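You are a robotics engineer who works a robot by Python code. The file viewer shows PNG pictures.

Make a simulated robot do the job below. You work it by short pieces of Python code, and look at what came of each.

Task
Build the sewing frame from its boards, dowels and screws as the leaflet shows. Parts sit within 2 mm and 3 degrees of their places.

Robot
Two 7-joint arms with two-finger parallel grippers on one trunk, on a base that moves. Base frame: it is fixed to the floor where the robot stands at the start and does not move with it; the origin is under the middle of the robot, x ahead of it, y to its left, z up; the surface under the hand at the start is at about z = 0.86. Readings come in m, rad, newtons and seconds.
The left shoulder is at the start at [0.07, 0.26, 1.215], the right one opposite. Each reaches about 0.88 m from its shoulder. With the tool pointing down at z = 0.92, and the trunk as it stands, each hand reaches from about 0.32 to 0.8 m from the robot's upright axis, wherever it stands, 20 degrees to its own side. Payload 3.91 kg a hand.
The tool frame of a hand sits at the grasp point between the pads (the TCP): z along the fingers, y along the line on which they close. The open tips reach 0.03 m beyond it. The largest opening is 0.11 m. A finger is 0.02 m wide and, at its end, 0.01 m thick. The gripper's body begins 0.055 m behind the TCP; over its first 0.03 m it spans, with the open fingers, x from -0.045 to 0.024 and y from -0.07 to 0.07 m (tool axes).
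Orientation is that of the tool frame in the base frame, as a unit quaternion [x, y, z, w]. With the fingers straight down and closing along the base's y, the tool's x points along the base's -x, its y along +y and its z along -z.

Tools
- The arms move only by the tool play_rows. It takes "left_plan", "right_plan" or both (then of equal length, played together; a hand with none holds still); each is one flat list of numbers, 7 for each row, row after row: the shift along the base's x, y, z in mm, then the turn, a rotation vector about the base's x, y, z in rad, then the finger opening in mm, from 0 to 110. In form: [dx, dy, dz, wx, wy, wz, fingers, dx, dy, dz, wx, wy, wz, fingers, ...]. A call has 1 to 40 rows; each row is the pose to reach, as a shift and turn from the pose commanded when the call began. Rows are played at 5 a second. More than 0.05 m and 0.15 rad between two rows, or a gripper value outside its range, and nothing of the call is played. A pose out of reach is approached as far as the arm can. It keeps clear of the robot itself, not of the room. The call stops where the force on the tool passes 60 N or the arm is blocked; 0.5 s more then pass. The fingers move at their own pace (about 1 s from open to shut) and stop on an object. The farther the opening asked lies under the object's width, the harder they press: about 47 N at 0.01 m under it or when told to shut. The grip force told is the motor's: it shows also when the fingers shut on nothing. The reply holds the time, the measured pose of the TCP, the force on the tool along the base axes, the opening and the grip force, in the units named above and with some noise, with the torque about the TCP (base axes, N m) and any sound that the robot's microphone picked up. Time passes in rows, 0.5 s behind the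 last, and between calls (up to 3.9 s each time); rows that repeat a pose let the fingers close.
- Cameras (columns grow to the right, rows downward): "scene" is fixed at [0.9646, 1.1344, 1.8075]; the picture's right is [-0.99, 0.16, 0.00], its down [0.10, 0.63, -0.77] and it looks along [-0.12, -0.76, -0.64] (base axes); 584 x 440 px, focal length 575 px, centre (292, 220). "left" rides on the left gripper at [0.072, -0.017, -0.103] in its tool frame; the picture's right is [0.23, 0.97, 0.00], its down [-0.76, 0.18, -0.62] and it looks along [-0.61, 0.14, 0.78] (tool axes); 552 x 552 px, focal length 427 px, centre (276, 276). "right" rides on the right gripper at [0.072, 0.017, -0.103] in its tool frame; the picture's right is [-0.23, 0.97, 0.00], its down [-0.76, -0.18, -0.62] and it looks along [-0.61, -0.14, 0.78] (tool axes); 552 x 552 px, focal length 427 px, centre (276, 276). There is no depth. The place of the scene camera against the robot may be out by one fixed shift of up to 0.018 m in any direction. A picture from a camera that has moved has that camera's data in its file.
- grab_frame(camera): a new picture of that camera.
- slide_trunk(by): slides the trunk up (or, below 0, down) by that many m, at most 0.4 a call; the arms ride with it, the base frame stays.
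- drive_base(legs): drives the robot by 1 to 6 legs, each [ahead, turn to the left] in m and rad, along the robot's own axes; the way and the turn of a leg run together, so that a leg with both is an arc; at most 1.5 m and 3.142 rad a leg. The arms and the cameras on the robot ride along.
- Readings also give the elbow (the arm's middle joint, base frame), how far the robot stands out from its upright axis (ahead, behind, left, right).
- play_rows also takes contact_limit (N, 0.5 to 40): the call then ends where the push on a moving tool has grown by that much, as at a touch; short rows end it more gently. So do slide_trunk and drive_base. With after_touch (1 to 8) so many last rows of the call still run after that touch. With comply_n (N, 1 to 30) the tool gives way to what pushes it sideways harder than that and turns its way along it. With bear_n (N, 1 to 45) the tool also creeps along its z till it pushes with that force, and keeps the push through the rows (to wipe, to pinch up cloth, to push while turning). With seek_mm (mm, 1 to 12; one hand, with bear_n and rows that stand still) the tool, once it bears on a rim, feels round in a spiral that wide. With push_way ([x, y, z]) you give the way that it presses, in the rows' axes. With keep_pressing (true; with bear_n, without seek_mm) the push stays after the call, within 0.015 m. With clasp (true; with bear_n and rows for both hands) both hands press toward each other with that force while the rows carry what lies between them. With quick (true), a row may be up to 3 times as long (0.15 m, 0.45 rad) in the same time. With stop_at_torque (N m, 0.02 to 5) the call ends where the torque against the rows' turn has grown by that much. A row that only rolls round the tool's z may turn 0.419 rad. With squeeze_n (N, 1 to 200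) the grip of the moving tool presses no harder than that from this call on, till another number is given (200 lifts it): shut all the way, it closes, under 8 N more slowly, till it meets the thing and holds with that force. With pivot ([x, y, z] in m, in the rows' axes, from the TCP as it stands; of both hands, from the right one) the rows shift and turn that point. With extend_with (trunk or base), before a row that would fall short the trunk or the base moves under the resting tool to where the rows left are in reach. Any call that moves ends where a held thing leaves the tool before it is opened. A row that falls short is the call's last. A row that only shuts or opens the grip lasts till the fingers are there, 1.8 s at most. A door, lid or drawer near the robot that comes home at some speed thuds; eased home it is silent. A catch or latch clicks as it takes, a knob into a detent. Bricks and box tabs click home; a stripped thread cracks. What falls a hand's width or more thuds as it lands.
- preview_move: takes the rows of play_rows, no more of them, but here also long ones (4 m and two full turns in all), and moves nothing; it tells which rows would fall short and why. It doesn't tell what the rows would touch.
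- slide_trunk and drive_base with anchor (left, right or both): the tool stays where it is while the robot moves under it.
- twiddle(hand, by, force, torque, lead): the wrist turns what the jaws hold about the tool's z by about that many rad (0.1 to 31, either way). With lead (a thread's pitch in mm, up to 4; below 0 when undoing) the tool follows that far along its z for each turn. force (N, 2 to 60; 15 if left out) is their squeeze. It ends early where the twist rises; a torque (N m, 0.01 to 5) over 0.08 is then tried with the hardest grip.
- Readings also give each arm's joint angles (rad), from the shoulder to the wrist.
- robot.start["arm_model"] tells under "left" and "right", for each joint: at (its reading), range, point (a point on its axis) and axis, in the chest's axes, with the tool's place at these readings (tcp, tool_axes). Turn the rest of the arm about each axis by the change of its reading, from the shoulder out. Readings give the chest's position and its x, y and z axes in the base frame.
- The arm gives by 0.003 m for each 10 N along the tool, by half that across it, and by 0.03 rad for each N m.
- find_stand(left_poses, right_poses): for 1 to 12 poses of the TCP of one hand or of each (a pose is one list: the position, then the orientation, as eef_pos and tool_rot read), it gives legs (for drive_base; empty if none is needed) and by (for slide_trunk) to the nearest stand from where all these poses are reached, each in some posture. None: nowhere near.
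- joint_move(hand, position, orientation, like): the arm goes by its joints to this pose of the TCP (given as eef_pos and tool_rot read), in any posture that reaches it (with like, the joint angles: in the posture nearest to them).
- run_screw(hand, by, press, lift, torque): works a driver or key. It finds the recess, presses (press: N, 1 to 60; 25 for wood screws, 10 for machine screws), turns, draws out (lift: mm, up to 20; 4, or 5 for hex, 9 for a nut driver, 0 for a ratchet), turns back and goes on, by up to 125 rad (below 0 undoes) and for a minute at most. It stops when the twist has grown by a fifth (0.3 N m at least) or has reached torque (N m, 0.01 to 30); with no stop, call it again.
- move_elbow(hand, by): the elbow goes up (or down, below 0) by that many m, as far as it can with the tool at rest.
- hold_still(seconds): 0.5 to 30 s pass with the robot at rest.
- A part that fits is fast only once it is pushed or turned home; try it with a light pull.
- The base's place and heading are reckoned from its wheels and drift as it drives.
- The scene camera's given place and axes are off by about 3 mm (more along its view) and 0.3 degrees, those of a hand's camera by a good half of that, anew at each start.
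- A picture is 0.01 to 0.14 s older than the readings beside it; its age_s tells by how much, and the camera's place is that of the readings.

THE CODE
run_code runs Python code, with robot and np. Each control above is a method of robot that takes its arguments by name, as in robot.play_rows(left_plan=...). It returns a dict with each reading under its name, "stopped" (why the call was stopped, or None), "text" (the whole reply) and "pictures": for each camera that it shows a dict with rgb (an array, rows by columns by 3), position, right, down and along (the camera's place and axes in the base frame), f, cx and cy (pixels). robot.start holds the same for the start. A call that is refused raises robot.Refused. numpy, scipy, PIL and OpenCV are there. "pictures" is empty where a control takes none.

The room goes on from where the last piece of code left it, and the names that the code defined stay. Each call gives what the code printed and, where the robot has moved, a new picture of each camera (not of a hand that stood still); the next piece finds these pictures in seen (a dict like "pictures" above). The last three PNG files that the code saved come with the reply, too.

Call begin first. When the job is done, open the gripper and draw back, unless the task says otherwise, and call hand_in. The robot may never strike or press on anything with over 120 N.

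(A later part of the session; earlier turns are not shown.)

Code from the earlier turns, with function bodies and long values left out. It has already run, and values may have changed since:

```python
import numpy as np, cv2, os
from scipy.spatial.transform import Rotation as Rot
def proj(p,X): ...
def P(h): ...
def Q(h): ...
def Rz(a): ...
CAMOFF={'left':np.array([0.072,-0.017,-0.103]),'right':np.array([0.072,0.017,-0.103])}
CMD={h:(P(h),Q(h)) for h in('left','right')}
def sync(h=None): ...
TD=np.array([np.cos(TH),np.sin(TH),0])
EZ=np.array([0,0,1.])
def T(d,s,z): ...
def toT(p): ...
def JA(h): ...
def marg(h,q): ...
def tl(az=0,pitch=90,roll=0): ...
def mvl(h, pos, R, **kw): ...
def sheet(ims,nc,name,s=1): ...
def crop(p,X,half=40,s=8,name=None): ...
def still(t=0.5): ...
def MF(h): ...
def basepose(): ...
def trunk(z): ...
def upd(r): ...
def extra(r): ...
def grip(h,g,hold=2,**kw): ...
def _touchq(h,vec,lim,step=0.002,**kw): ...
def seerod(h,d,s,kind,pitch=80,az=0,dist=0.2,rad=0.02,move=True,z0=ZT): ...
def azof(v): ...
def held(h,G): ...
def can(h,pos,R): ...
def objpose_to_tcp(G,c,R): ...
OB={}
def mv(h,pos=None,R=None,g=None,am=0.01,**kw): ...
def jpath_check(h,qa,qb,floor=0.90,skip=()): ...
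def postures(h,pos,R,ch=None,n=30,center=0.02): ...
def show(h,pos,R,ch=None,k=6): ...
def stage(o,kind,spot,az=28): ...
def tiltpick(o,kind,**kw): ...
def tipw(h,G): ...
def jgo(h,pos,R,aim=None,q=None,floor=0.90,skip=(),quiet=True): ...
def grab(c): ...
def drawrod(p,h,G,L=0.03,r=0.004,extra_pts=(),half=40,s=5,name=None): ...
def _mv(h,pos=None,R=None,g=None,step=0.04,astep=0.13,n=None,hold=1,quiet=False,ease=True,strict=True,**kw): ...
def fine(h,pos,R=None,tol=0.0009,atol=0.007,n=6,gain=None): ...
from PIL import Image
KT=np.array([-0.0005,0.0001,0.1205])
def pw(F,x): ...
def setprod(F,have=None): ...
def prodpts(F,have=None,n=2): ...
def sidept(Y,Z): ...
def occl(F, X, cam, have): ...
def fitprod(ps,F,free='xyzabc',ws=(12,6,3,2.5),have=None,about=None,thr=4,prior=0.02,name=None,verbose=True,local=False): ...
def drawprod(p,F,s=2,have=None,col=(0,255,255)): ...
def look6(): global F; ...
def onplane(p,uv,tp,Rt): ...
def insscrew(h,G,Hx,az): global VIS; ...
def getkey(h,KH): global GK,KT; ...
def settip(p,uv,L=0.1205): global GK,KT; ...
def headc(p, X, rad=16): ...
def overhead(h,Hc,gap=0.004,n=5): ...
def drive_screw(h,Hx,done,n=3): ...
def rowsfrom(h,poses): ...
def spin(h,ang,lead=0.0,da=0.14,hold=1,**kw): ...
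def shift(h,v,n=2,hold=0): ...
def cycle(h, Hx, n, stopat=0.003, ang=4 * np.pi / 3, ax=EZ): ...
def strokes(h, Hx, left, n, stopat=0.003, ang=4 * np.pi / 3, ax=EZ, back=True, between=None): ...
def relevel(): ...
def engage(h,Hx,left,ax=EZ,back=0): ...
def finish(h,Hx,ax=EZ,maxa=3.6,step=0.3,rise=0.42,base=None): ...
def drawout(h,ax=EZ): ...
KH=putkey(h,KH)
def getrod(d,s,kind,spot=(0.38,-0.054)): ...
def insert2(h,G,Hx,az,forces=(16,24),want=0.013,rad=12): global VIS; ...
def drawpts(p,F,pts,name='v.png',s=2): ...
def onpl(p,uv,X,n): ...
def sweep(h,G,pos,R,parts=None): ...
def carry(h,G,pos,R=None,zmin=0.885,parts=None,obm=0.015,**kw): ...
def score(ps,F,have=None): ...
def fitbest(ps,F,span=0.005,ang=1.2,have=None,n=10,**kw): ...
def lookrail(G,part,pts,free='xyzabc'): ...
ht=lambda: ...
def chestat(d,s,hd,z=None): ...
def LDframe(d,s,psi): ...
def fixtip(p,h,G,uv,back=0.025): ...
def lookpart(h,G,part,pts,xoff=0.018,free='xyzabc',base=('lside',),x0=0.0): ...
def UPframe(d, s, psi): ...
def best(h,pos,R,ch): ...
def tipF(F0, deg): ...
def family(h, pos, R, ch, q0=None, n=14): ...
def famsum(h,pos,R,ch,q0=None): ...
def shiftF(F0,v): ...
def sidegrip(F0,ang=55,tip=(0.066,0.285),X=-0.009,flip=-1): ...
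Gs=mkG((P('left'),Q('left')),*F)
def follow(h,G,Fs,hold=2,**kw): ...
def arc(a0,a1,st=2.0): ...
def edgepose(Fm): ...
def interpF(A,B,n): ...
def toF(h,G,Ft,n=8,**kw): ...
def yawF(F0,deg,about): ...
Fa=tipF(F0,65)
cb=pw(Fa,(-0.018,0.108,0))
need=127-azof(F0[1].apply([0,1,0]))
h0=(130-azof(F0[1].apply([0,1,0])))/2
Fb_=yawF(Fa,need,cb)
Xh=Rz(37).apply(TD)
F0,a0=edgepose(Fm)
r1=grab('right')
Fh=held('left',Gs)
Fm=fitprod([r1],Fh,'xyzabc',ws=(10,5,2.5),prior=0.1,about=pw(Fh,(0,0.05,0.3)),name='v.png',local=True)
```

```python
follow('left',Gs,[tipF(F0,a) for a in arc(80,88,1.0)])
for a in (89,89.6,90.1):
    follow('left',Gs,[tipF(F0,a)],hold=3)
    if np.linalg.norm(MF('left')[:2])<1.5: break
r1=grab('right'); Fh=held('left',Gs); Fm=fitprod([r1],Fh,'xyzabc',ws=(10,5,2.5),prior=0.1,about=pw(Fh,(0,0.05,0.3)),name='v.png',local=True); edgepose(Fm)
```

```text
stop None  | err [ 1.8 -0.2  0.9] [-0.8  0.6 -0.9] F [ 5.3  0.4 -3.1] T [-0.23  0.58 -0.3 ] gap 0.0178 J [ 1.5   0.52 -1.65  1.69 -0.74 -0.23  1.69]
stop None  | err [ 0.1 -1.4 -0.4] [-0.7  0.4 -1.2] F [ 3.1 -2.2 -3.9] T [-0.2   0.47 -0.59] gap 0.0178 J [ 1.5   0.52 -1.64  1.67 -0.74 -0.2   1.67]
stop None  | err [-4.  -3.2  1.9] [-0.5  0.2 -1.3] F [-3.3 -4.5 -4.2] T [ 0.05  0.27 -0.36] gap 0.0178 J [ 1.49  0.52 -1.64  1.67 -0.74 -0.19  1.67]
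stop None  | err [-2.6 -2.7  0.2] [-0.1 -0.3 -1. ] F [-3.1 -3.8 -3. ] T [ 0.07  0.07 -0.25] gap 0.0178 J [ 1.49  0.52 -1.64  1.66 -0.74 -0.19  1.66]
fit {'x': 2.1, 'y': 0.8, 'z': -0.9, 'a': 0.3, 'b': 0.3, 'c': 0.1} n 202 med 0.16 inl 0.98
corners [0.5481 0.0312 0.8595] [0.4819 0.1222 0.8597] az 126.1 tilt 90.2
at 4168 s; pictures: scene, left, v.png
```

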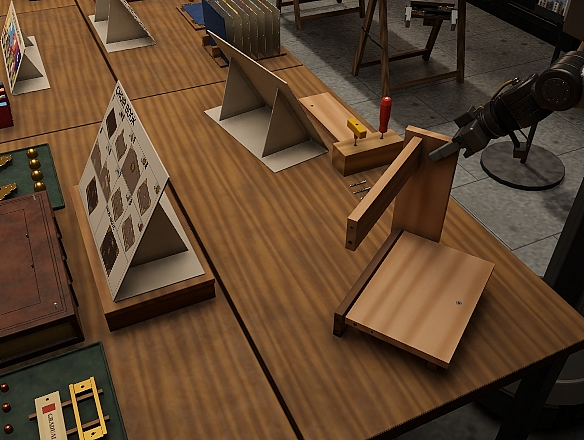

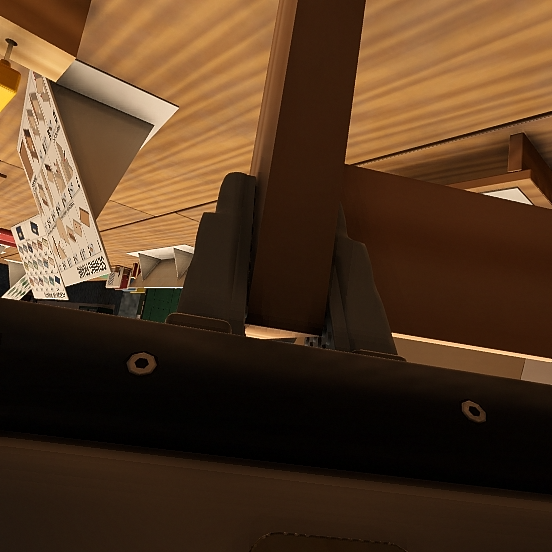

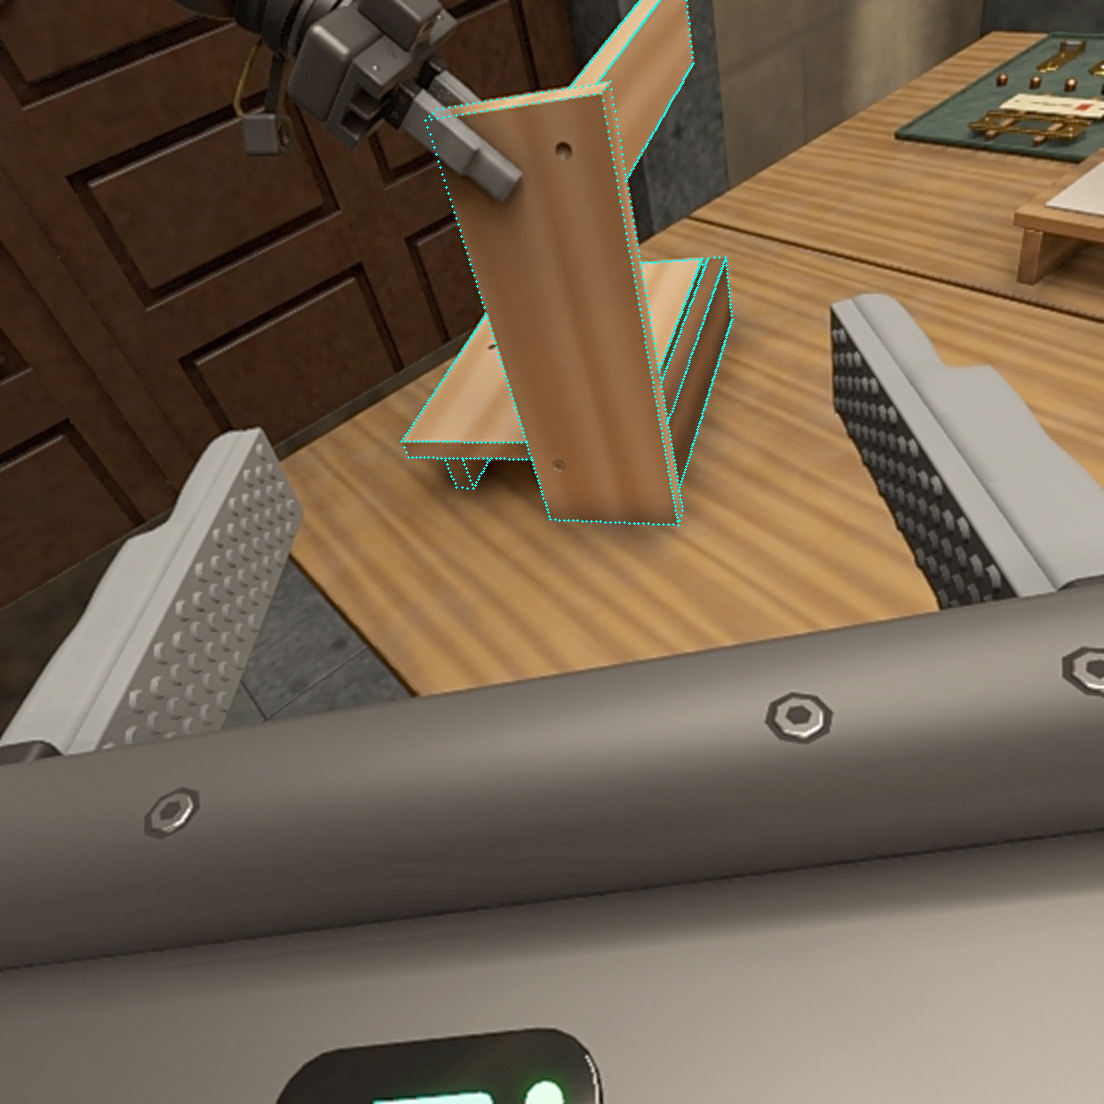

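```python
still(); sync('left'); grip('left',30,hold=1); grip('left',56,hold=1); still(); sync('left'); print(MF('left').round(1))
zt=Q('left').apply([0,0,1]); _mv('left',CMD['left'][0]-zt*0.10,step=0.02,quiet=True,hold=2)
t=toT(pw(Fm,(-0.018,0.029,0))); F=UPframe(t[0],t[1],azof(Fm[1].apply([1,0,0]))); setprod(F); psi=azof(F[1].apply([1,0,0]))
R=tl(psi-90,0,-90); pb=pw(F,(0.10,0.042,0.285)); print(toT(pb))
show('left',pb,R,k=3)
mvl('left',pw(F,(0.09,0.17,0.30)),tl(psi-90,0,-90),g=100,quiet=True,hold=3); print(JA('left').round(2))
l1=grab('left'); r1=grab('right'); F=fitprod([l1,r1],F,'xyc',ws=(8,5,2.5),prior=0.1,about=pw(F,(0,0.05,0.3)),name='v.png'); setprod(F)
Fb=fitprod([l1,r1],F,'xyzabc',ws=(3,2.5),prior=0.3,about=pw(F,(0,0.029,0.268)),have=['bar'],local=True)
print(toT(pw(F,(-0.018,0.029,0.302))),azof(F[1].apply([1,0,0])))
```

```text
[-0.1 -0.4  0.2]
[0.6188 0.1346 1.145 ]
   [ 1.07  0.46 -1.56  1.05  0.3   0.39 -0.3 ] 0.86 [0.26 0.43 1.25] (0.106, 'lside')
   [ 0.93  0.44 -1.15  1.06 -0.06  0.42 -0.6 ] 0.84 [0.24 0.43 1.22] (0.106, 'lside')
   [ 0.84  0.38 -0.84  1.04 -0.35  0.39 -0.84] 0.78 [0.23 0.41 1.2 ] (0.106, 'lside')
[ 1.09  0.81 -1.7   1.45  0.44  0.33 -0.28]
fit {'x': -0.3, 'y': -1.0, 'c': -0.1} n 337 med 0.44 inl 0.87
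fit {'x': -1.1, 'y': -0.1, 'z': -0.2, 'a': -0.2, 'b': 0.2, 'c': -0.1} n 103 med 0.22 inl 0.98
[0.5304 0.0538 1.162 ] 35.965490746496144
at 4179 s; pictures: scene, left, v.png
```

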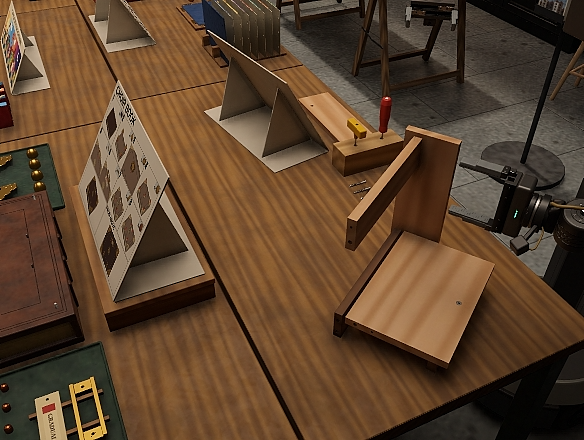

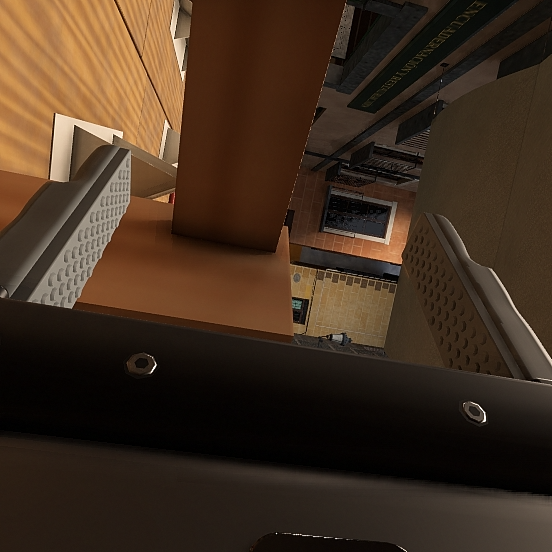

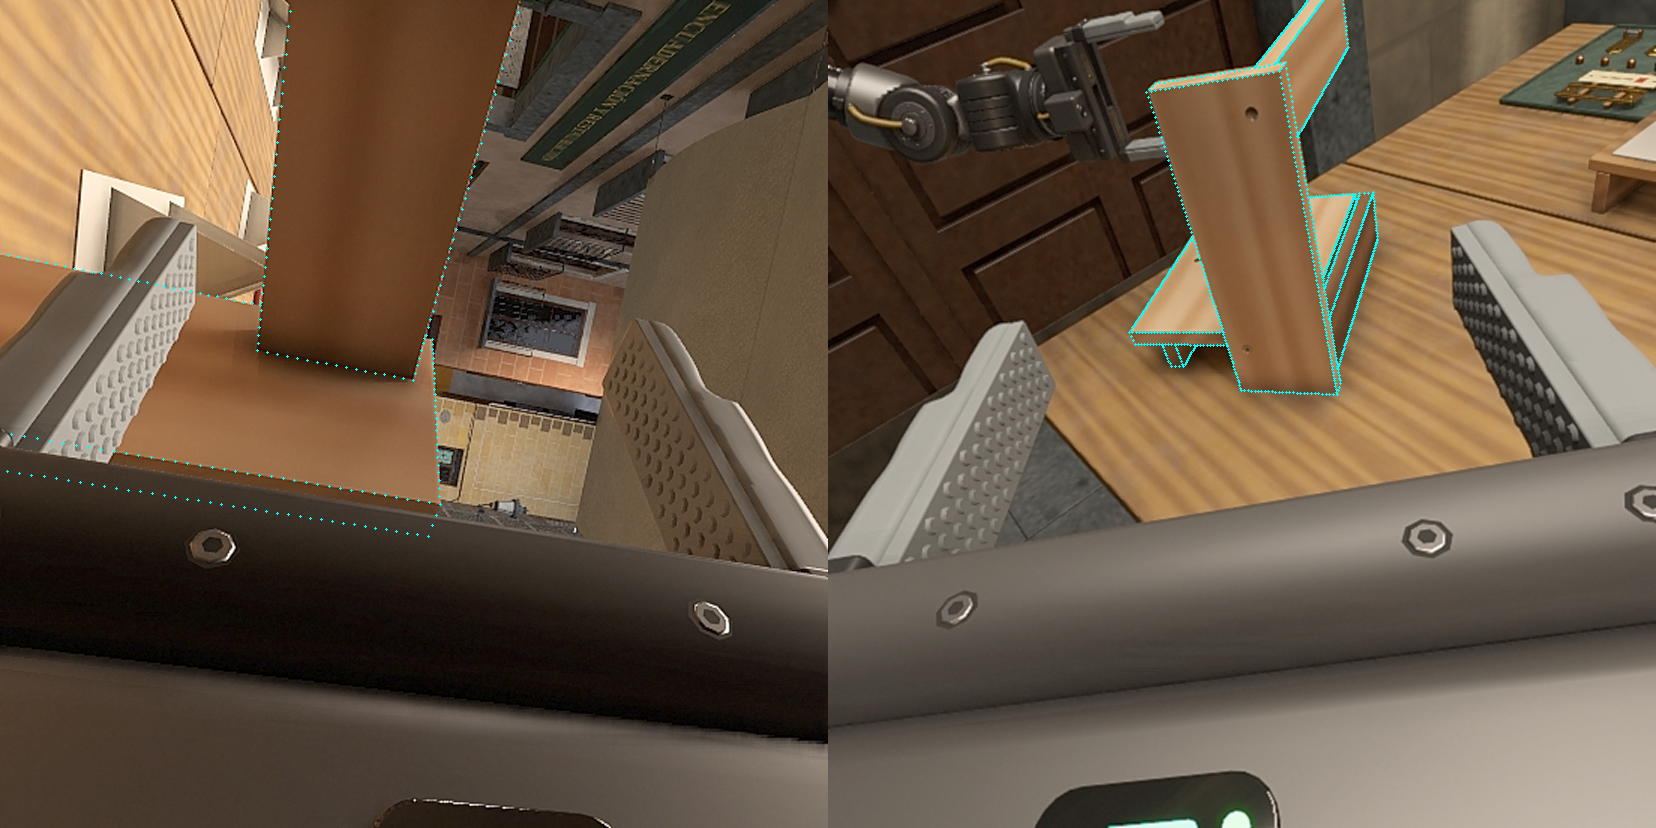

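```python
X=F[1].apply([1,0,0]); Hh=pw(F,(-0.018,0.029,0.302)); psi=azof(X)
R=tl(psi+5,-15); pos=Hh-X*0.2-R.apply(CAMOFF['right']); print(toT(pos),can('right',pos,R))
mvl('right',pos,R,quiet=True,hold=3); print(JA('right').round(2))
r2=grab('right'); F=fitprod([r2],F,'xyc',ws=(6,4,2.5),prior=0.3,about=pw(F,(0,0.05,0.3)),have=['lside']); Hh=pw(F,(-0.018,0.029,0.302)); setprod(F)
im=crop(r2,Hh,25,16); im=np.clip(255*(im/255.)**0.5,0,255).astype(np.uint8).copy(); u0=proj(r2,Hh)-25
for dx,c in ((0,(255,0,0)),(0.018,(0,255,0))): cv2.circle(im,tuple(int(t) for t in (proj(r2,Hh+X*dx)-u0)*16),3,c,-1)
Image.fromarray(im).save('v.png'); print(toT(Hh), (F[1].inv().apply(r2['position']-Hh)*1000).round(1))
```

```text
[0.4465 0.0266 1.1191] (True, 'every row is in reach')
[ 0.82  0.38 -1.82  1.54  1.   -0.08 -2.3 ]
fit {'x': 0.4, 'y': 0.8, 'c': -0.1} n 61 med 0.34 inl 0.95
[0.5309 0.0544 1.162 ] [-204.1   -1.8    3. ]
at 4183 s; pictures: scene, right, v.png
```

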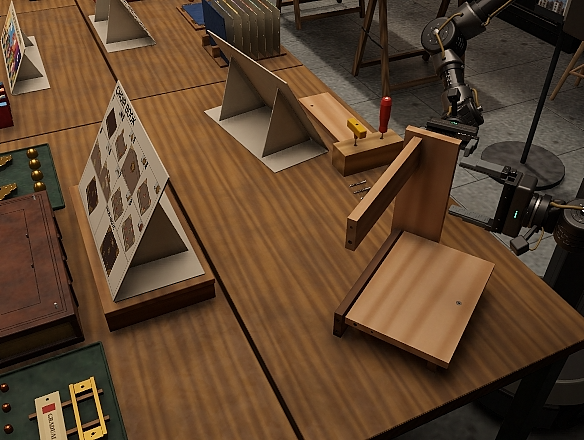

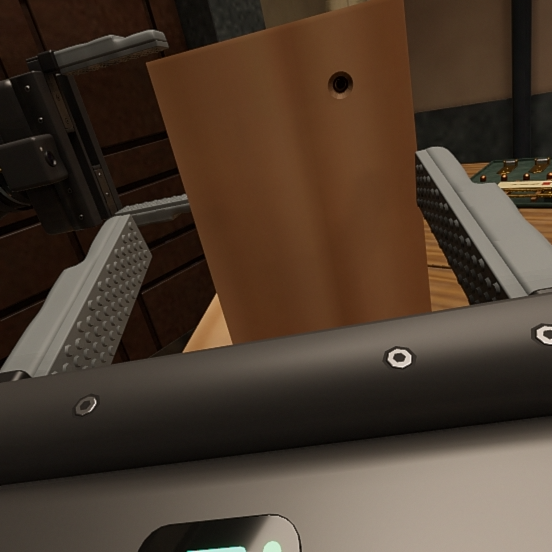

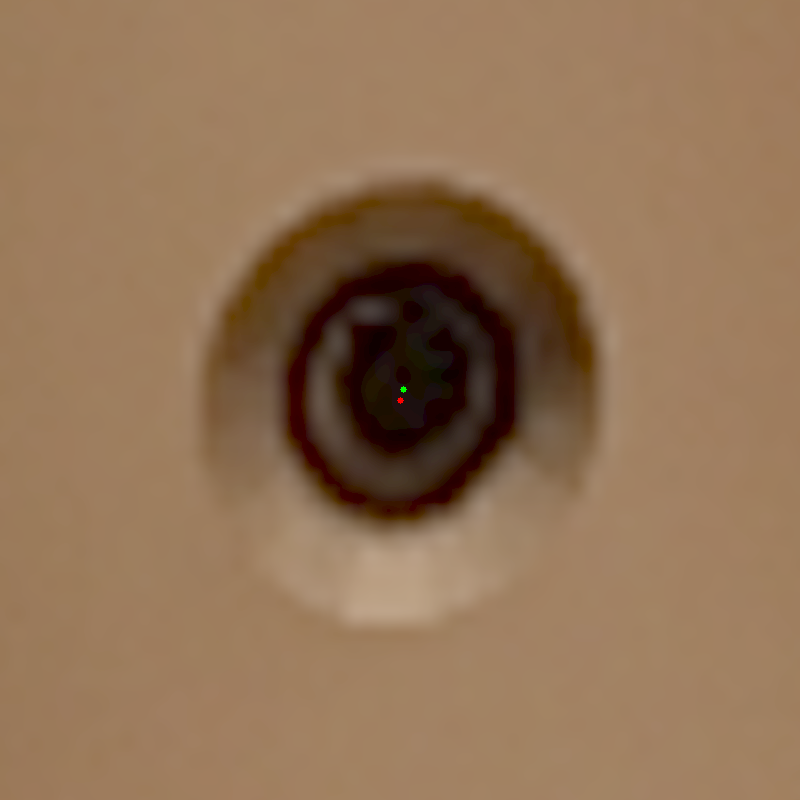

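```python
Gt=(np.array([0.0203,0,0.058]),np.array([np.sin(np.radians(42)),0,np.cos(np.radians(42))]))
R=tl(psi,42)
for cz in (1.32,1.42):
    ch=chestat(*basepose(),cz); print(cz)
    for off in (-0.04,0.021): print('  ',famsum('right',Hh+X*off-R.apply(Gt[0]),R,ch))
mv('right',CMD['right'][0]-X*0.12,quiet=True)
mvl('right',T(0.36,-0.10,1.17),tl(15,35),quiet=True); print(JA('right').round(2))
mv('left',CMD['left'][0]+EZ*0.08+F[1].apply([0,0.03,0]),quiet=True)
trunk(1.32); print(toT(P('left')),toT(P('right')),JA('right').round(2))
print(can('right',T(0.40,-0.08,1.06),tl(0,75)))
```

```text
1.32
   best 0.50 [ 1.9   0.4  -1.83  2.01 -0.83 -0.47 -0.67] elbow z 1.43 ok z 1.32..1.55
   best 0.68 [ 1.9   0.28 -1.89  1.78 -0.73 -0.37 -0.76] elbow z 1.43 ok z 1.08..1.52
1.42
   best 0.55 [ 1.57  0.43 -1.74  1.96 -0.77 -0.67 -0.93] elbow z 1.41 ok z 1.11..1.55
   best 0.72 [ 1.58  0.32 -1.76  1.73 -0.7  -0.56 -1.01] elbow z 1.42 ok z 1.22..1.54
[ 0.36  0.42 -0.79  2.4   0.24 -1.55 -2.69]
[0.5197 0.2562 1.1408] [ 0.3592 -0.0994  1.0708] [ 0.36  0.42 -0.78  2.4   0.23 -1.55 -2.69]
(False, 'right hand would fall short: row 4, 5, 6 (row 4: joint 6 at its end (1 is at the shoulder); short by 0.006 m and 0.087 rad; another posture of the arm reaches the last pose; with extend_with the robot looks for a place from which the rows are in reach)')
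at 4192 s; pictures: scene, right, left
```

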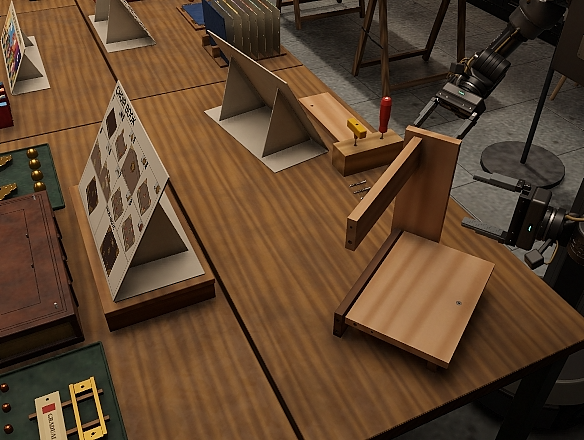

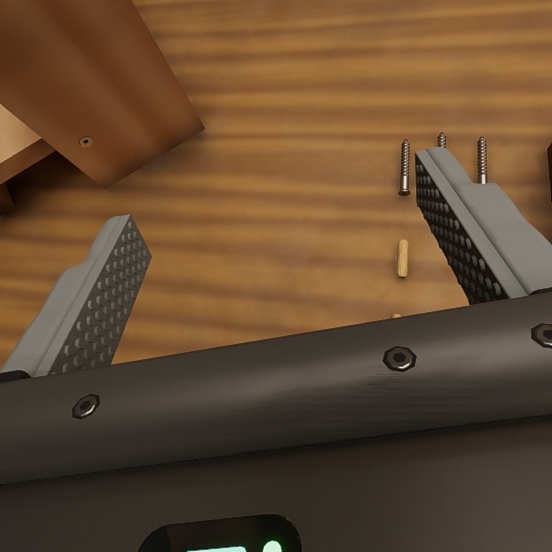

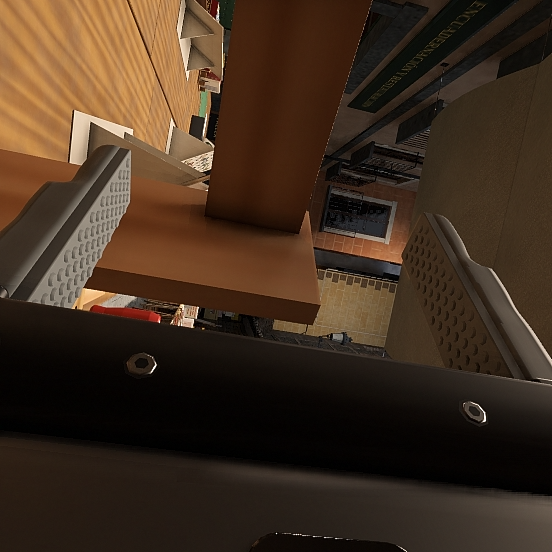

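```python
def elbow(h,by):
    r=upd(robot.move_elbow(hand=h,by=by)); sync(h); print('elbow',JA(h).round(2),toT(r[h+'_elbow']).round(2),r['stopped'],extra(r))
mvl('right',T(0.38,-0.08,1.10),tl(25,45),quiet=True,g=60); print(JA('right').round(2))
elbow('right',0.3)
print(can('right',T(0.40,-0.10,1.08),tl(0,75)))
```

```text
Traceback (most recent call last):
  File "code20", line 8, in mvl
    for i in range(1,k+1): r=mv(h,p0+(np.array(pos)-p0)*i/k,Rot.from_rotvec(w*i/k)*R0,**kw)
                             ~~^^^^^^^^^^^^^^^^^^^^^^^^^^^^^^^^^^^^^^^^^^^^^^^^^^^^^^^^^^^^
  File "code99", line 18, in mv
    return _mv_ob(h,pos,R,g,**kw)
  File "code69", line 35, in mv
    return _mv_pre(h,pos,R,g,**kw)
  File "code65", line 8, in mv
    if not ok: raise Bad('preview: '+t)
               ^^^^^^^^^^^^^^^^^^^^^^^^
Bad: preview: right hand would fall short: row 1, 2 (row 1: joint 7 at its end (1 is at the shoulder); short by 0.007 m and 0.035 rad; another posture of the arm reaches the last pose; with extend_with the robot looks for a place from which the rows are in reach)
at 4192 s; pictures: scene
```

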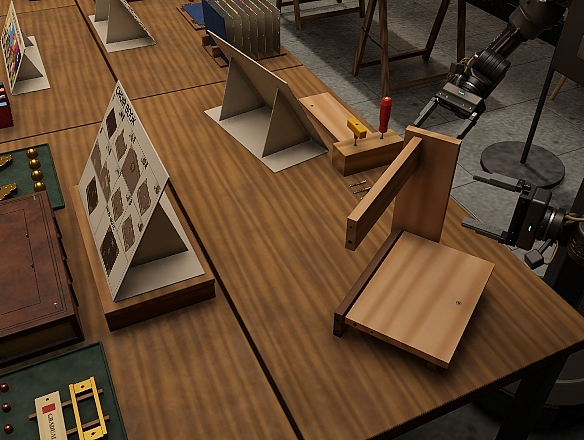

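```python
pos,R=T(0.39,-0.11,1.13),tl(0,75)
for q in postures('right',pos,R)[:4]: print(q.round(2),round(marg('right',q),2),jpath_check('right',JA('right'),q,0.9,()))
```

```text
[ 2.06  0.31 -2.06  2.02 -1.1   0.03  0.08] 0.37 {'floor': 0.146, 'leaf': 0.271, 'ob': 0.06, 'hand': 0.122, 'arm': 0.047}
at 4192 s; pictures: none, as the robot has not moved
```

```python
q=postures('right',pos,R)[0]; jgo('right',pos,R,q=q); print(JA('right').round(2))
o=seerod('right',0.51,-0.152,'screw',pitch=75,dist=0.22,rad=0.013); Image.fromarray(o['vis']).save('v.png')
```

```text
[ 2.04  0.33 -2.03  2.02 -1.14  0.02  0.07]
{'d': 0.5066, 's': -0.1532, 'a': 2.0, 'score': 26.6, 'z': 0.86, 'w': (4.3, 2.2, 50.8)}
at 4201 s; pictures: scene, right, v.png
```

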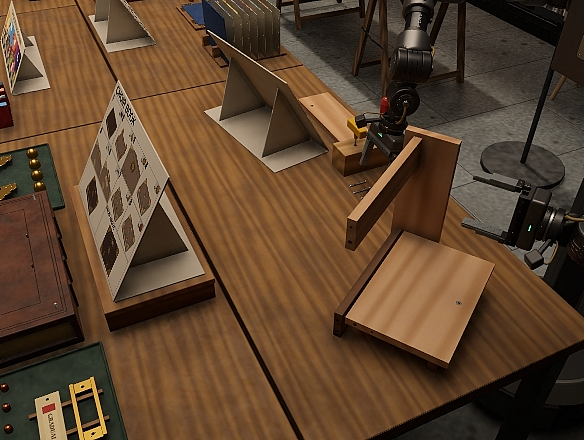

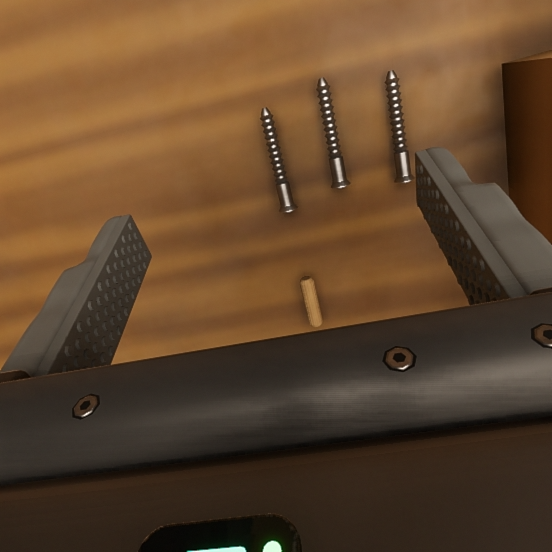

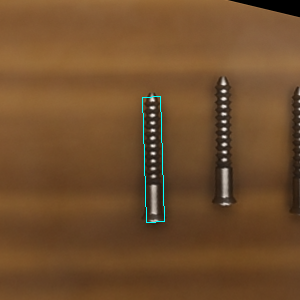

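```python
o=stage(o,'screw',(0.38,-0.054)); assert o['score']>18
Gr=tiltpick(o,'screw'); mv('right',CMD['right'][0]+T(0.0,0,0.05),quiet=True); print(JA('right').round(2))
p=grab('right'); drawrod(p,'right',Gr,r=0.0035,half=50,s=8,name='v.png'); print(proj(p,p['tool'][0]+p['tool'][1].apply(Gr[0])))
```

```text
pick: err [ 0.6  0.4 -0.5] tip z 0.8595 gap 0.0057 0.0057
place: gap 0.0057 tip z 0.8615
{'d': 0.3808, 's': -0.0522, 'a': 27.0, 'score': 25.5, 'z': 0.86, 'w': (3.5, 2.2, 50.4)}
lateral -1.0 tip z 0.8601 0.8597 gap 0.0053 tip [18.4  0.  57.1] [0.648 0.    0.762]
[ 0.95  0.63 -1.41  2.23 -0.73 -1.16 -1.24]
[261.0854 131.7786]
at 4238 s; pictures: scene, right, v.png
```

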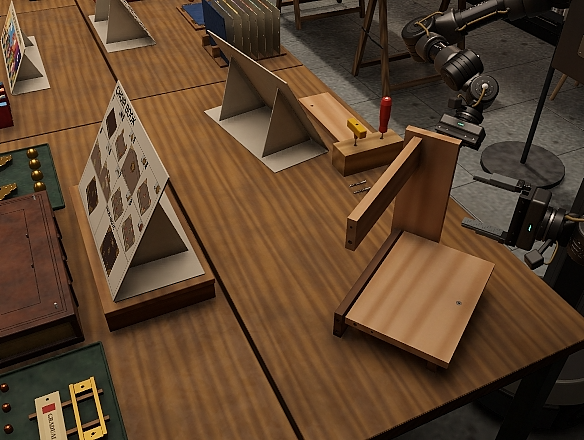

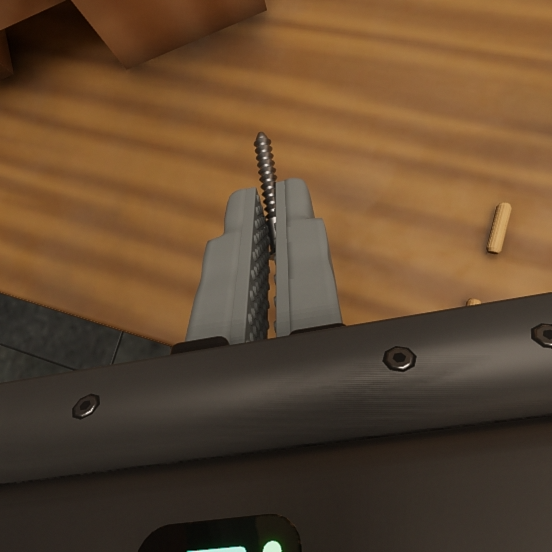

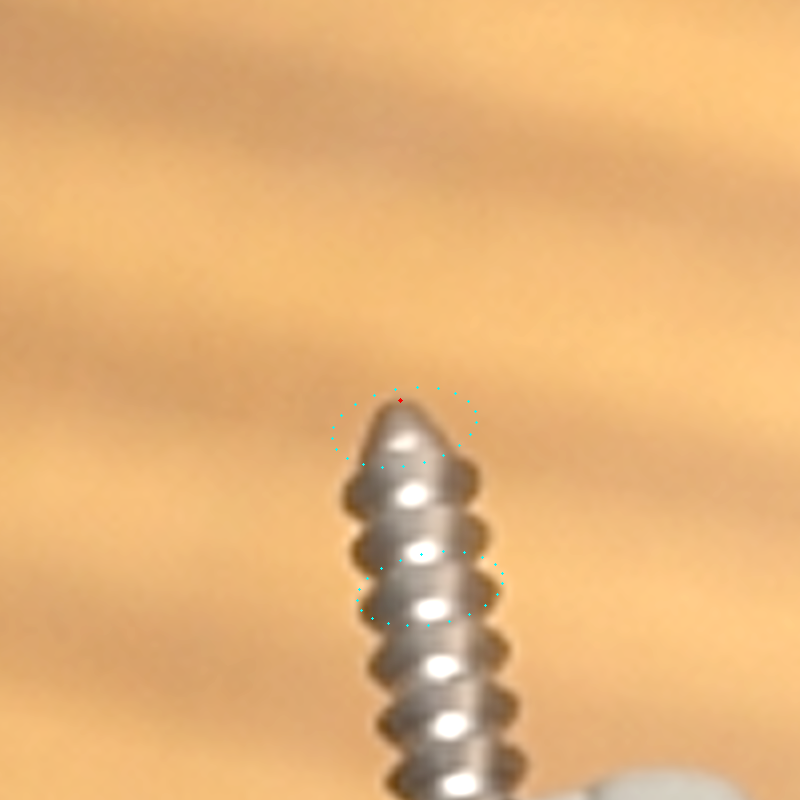

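```python
def rodposeH(G,tip,X):
    R0=tl(azof(X),np.degrees(np.arctan2(G[1][0],G[1][2]))); a=R0.apply(G[1]); v=np.cross(a,X); R=Rot.from_rotvec(v)*R0
    return np.array(tip)-R.apply(G[0]),R
pI,RI=rodposeH(Gr,Hh,X)
print(can('right',pI-X*0.07,RI))
mvl('right',pI-X*0.07,RI,quiet=True); print(JA('right').round(2))
RL=tl(psi-90+22,0,-90); pL=pw(F,(-0.04,0.31,0.302))-RL.apply(CAMOFF['left']); print(toT(pL),can('left',pL,RL))
mv('left',CMD['left'][0]+F[1].apply([0,0.02,0]),quiet=True,g=60); mvl('left',pL,RL,quiet=True,hold=3); print(JA('left').round(2))
mv('right',pI-X*0.012,RI,quiet=True,hold=3,step=0.02,om=0.003); print(fine('right',pI-X*0.012,RI))
def sideview(h,G,Hx,r=0.0035):
    o='left' if h=='right' else 'right'; p=grab(h); c=grab(o)
    sheet([drawrod(p,h,G,r=r,half=45,s=8,extra_pts=[Hx]),drawrod(c,h,G,r=r,half=45,s=8,extra_pts=[Hx])],2,'v.png'); return p,c
p,c=sideview('right',Gr,Hh); print(F[1].inv().apply(tipw('right',Gr)-Hh)*1000)
```

```text
(True, 'every row is in reach')
[ 1.58  0.48 -1.38  2.12 -1.21 -0.61 -0.7 ]
[0.3974 0.1534 1.179 ] (True, 'every row is in reach')
[ 0.96  0.8  -1.62  2.36  0.78 -0.74 -0.94]
[-0.  -0.2 -0.4]
[-12.0812  -0.2753  -0.2174]
at 4250 s; pictures: scene, right, left, v.png
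```

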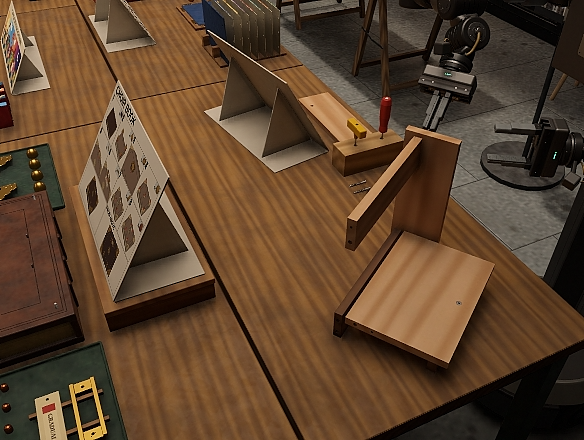

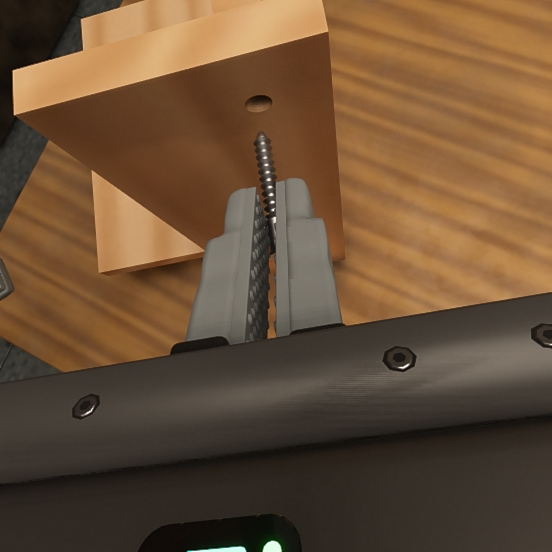

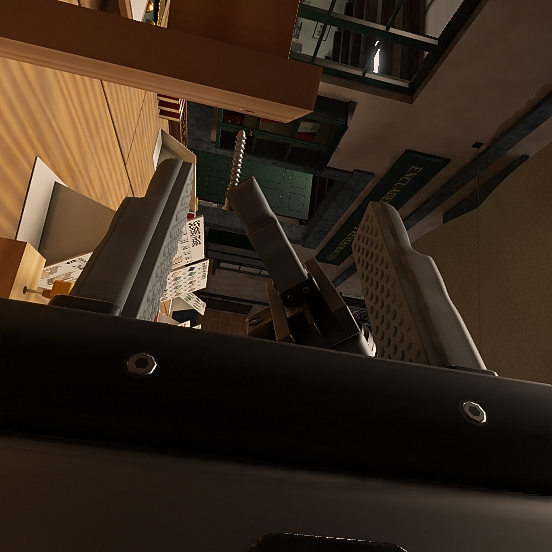

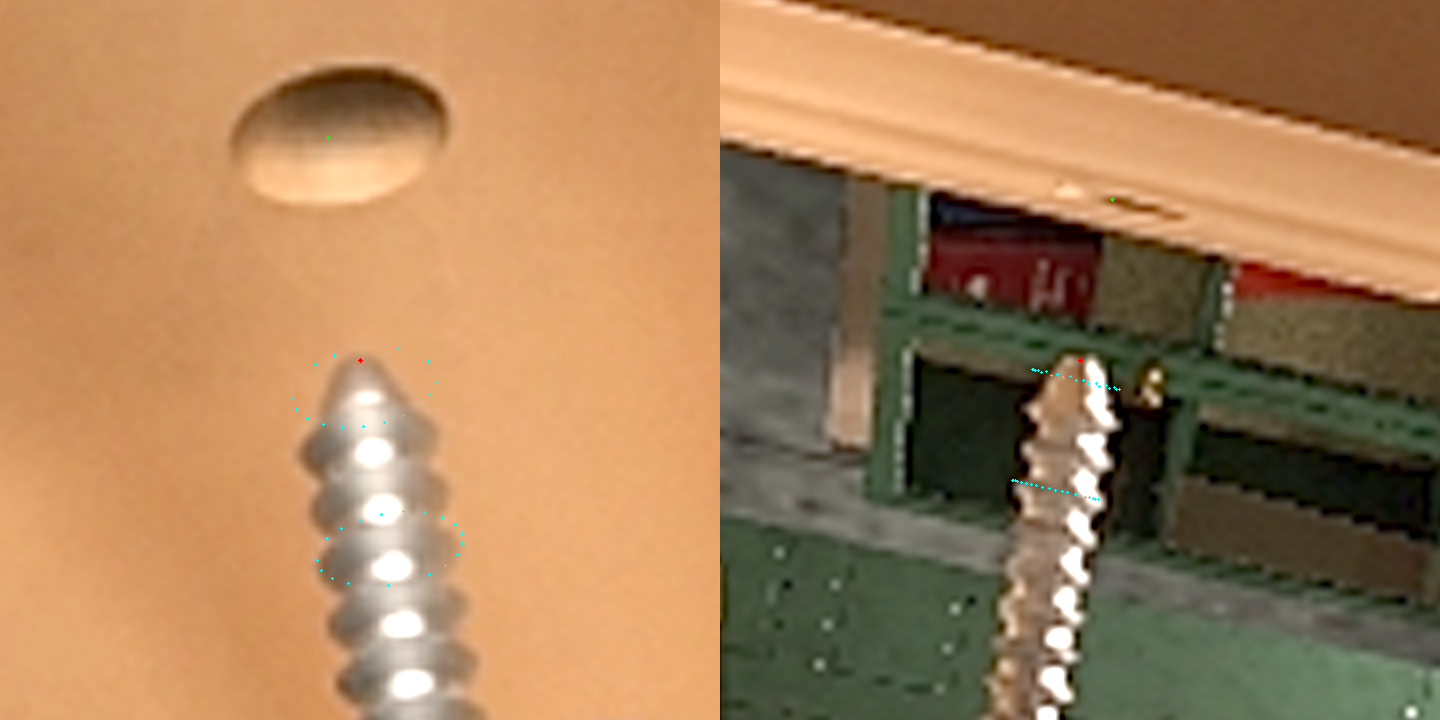

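```python
Yp=F[1].apply([0,1,0]); shift('right',-Yp*0.0004+EZ*0.0006,n=1,hold=2)
dep=lambda:(tipw('right',Gr)-Hh)@X; log=[]
for i in range(8):
    r=_touchq('right',X*min(0.012,max(0.002,0.023-dep())),3.5,step=0.001); still(); log.append((round(dep()*1000,1),(F[1].inv().apply(MF('right'))).round(1).tolist()))
    if dep()>0.0225 or -MF('right')@X>2.5: break
print(log,(F[1].inv().apply(tipw('right',Gr)-Hh)*1000).round(1))
p=grab('right'); c=grab('left'); sheet([drawrod(p,'right',Gr,r=0.0035,half=90,s=4),drawrod(c,'right',Gr,r=0.0035,half=90,s=4)],2,'v.png')
```

```text
[(np.float64(0.8), [0.3, 0.0, 0.1]), (np.float64(5.8), [-0.3, -0.6, -0.3]), (np.float64(13.3), [-0.3, -0.3, 0.4]), (np.float64(15.3), [0.6, -0.4, -1.3]), (np.float64(16.7), [0.3, -1.6, 0.1]), (np.float64(19.3), [-0.3, -1.5, -2.0]), (np.float64(21.0), [-0.2, -1.5, -2.4]), (np.float64(21.2), [-2.5, -0.8, -2.1])] [21.2 -1.2 -0.3]
at 4269 s; pictures: scene, right, v.png
```

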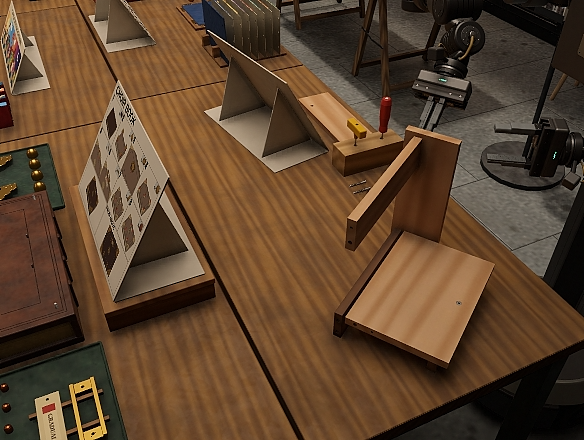

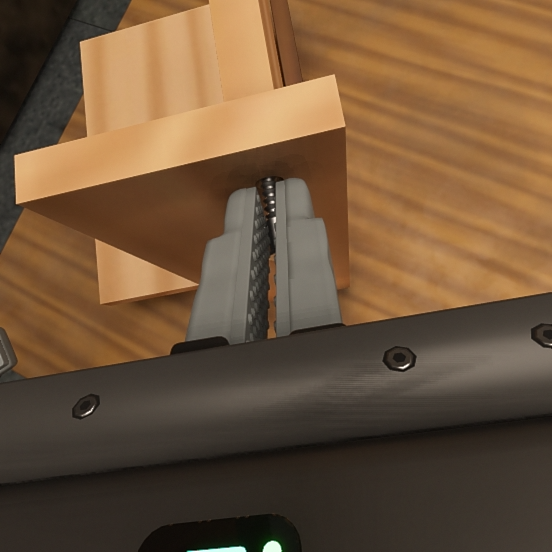

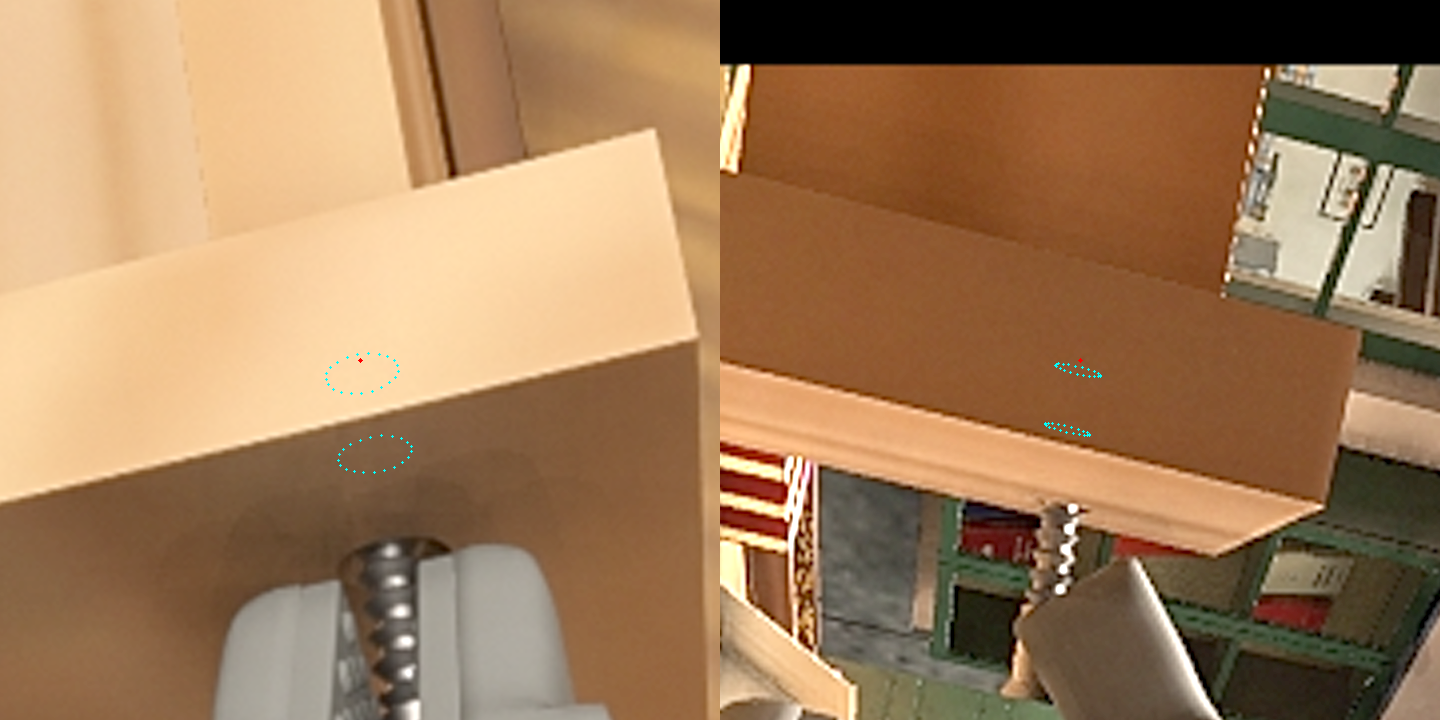

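```python
shift('right',X*0.0012-EZ*0.0003,n=1,hold=2); still(); print(round(dep()*1000,1),F[1].inv().apply(MF('right')).round(1))
grip('right',12,hold=2); grip('right',24,hold=1); still(); sync('right')
c0=grab('left')
_mv('right',CMD['right'][0]+EZ*0.035-X*0.02,step=0.012,quiet=True,hold=2)
c=grab('left'); p=grab('right')
ims=[]
for q_ in (p,c):
    im=np.clip(255*(crop(q_,Hh-X*0.015,50,7)/255.)**0.6,0,255).astype(np.uint8).copy(); u0=proj(q_,Hh-X*0.015)-50
    for dx in (0,-0.029): cv2.circle(im,tuple(int(t) for t in (proj(q_,Hh+X*dx)-u0)*7),3,(255,0,0),-1)
    ims.append(im)
sheet(ims,2,'v.png')
```

```text
21.6 [-4.9 -0.2 -2.8]
at 4277 s; pictures: scene, right, v.png
```

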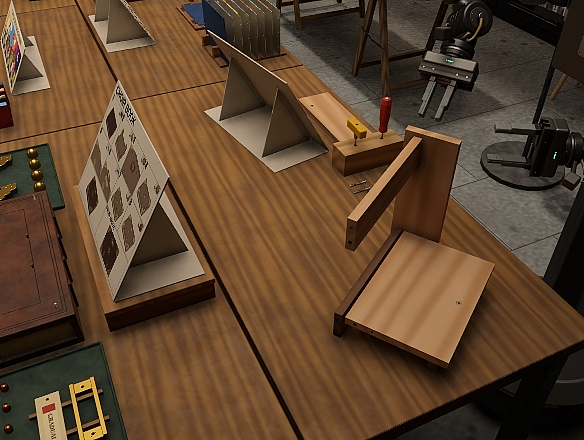

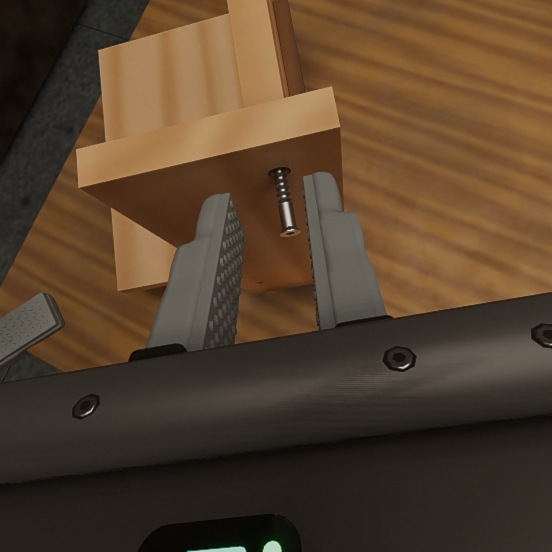

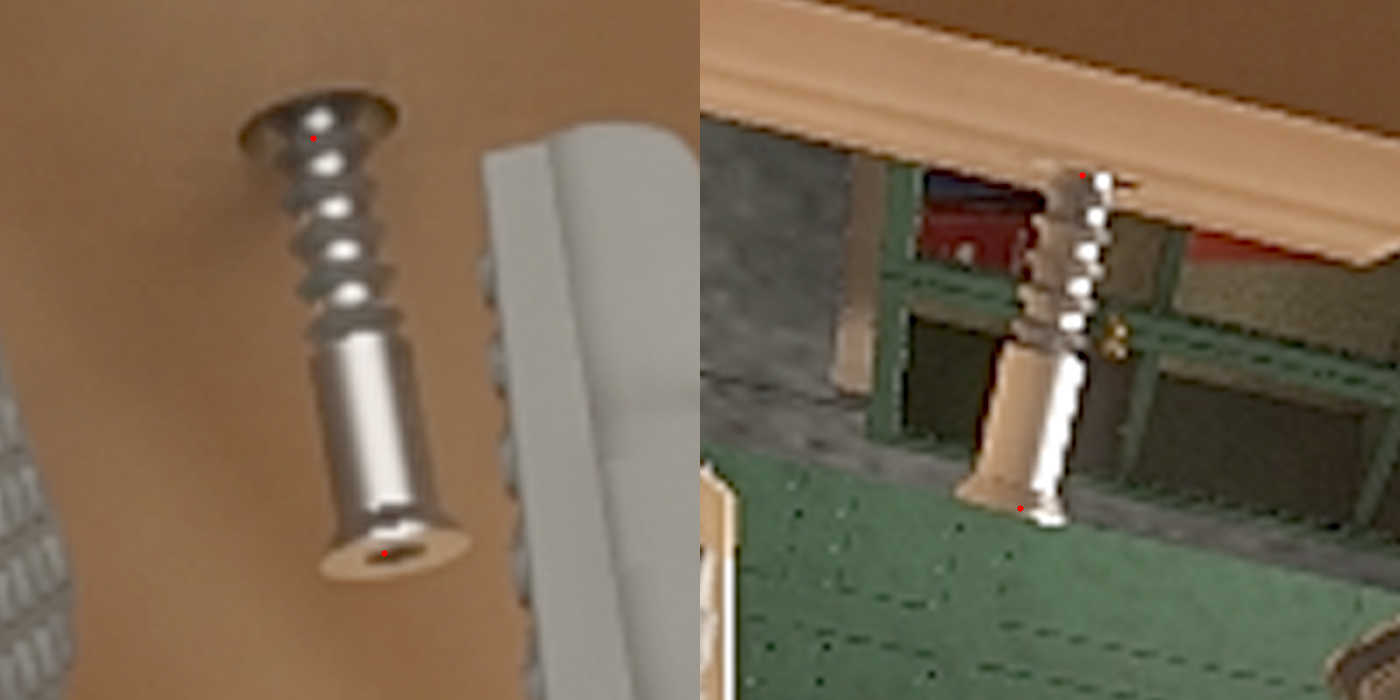

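```python
OB['screw']=(Hh-X*0.015,F[1],np.array([0.03,0.01,0.01]))
mv('right',CMD['right'][0]-X*0.04+EZ*0.01,quiet=True,om=0.005)
mvl('right',T(0.42,-0.2,1.21),tl(0,75),quiet=True); print(JA('right').round(2))
KH=getkey('right',KH); p=grab('right'); print(proj(p,p['tool'][0]+p['tool'][1].apply(KT)))
```

```text
[ 2.17  0.55 -2.    1.93 -1.23  0.18 -0.23]
box c [ 0.4769 -0.2992  0.9857] x [ 0.9999 -0.0019  0.01  ] dims [21.4 74.  17. ] n 115 med 0.14 inl 0.95
hole [ 0.4775 -0.2971  0.93  ] lean [-0.001 -0.015  1.   ] [-0.01  -0.007  1.   ]
gap 0.0752 [-0.23  2.23  0.61]
[273.3947 126.5472]
at 4301 s; pictures: scene, right, k.png, v.png
```

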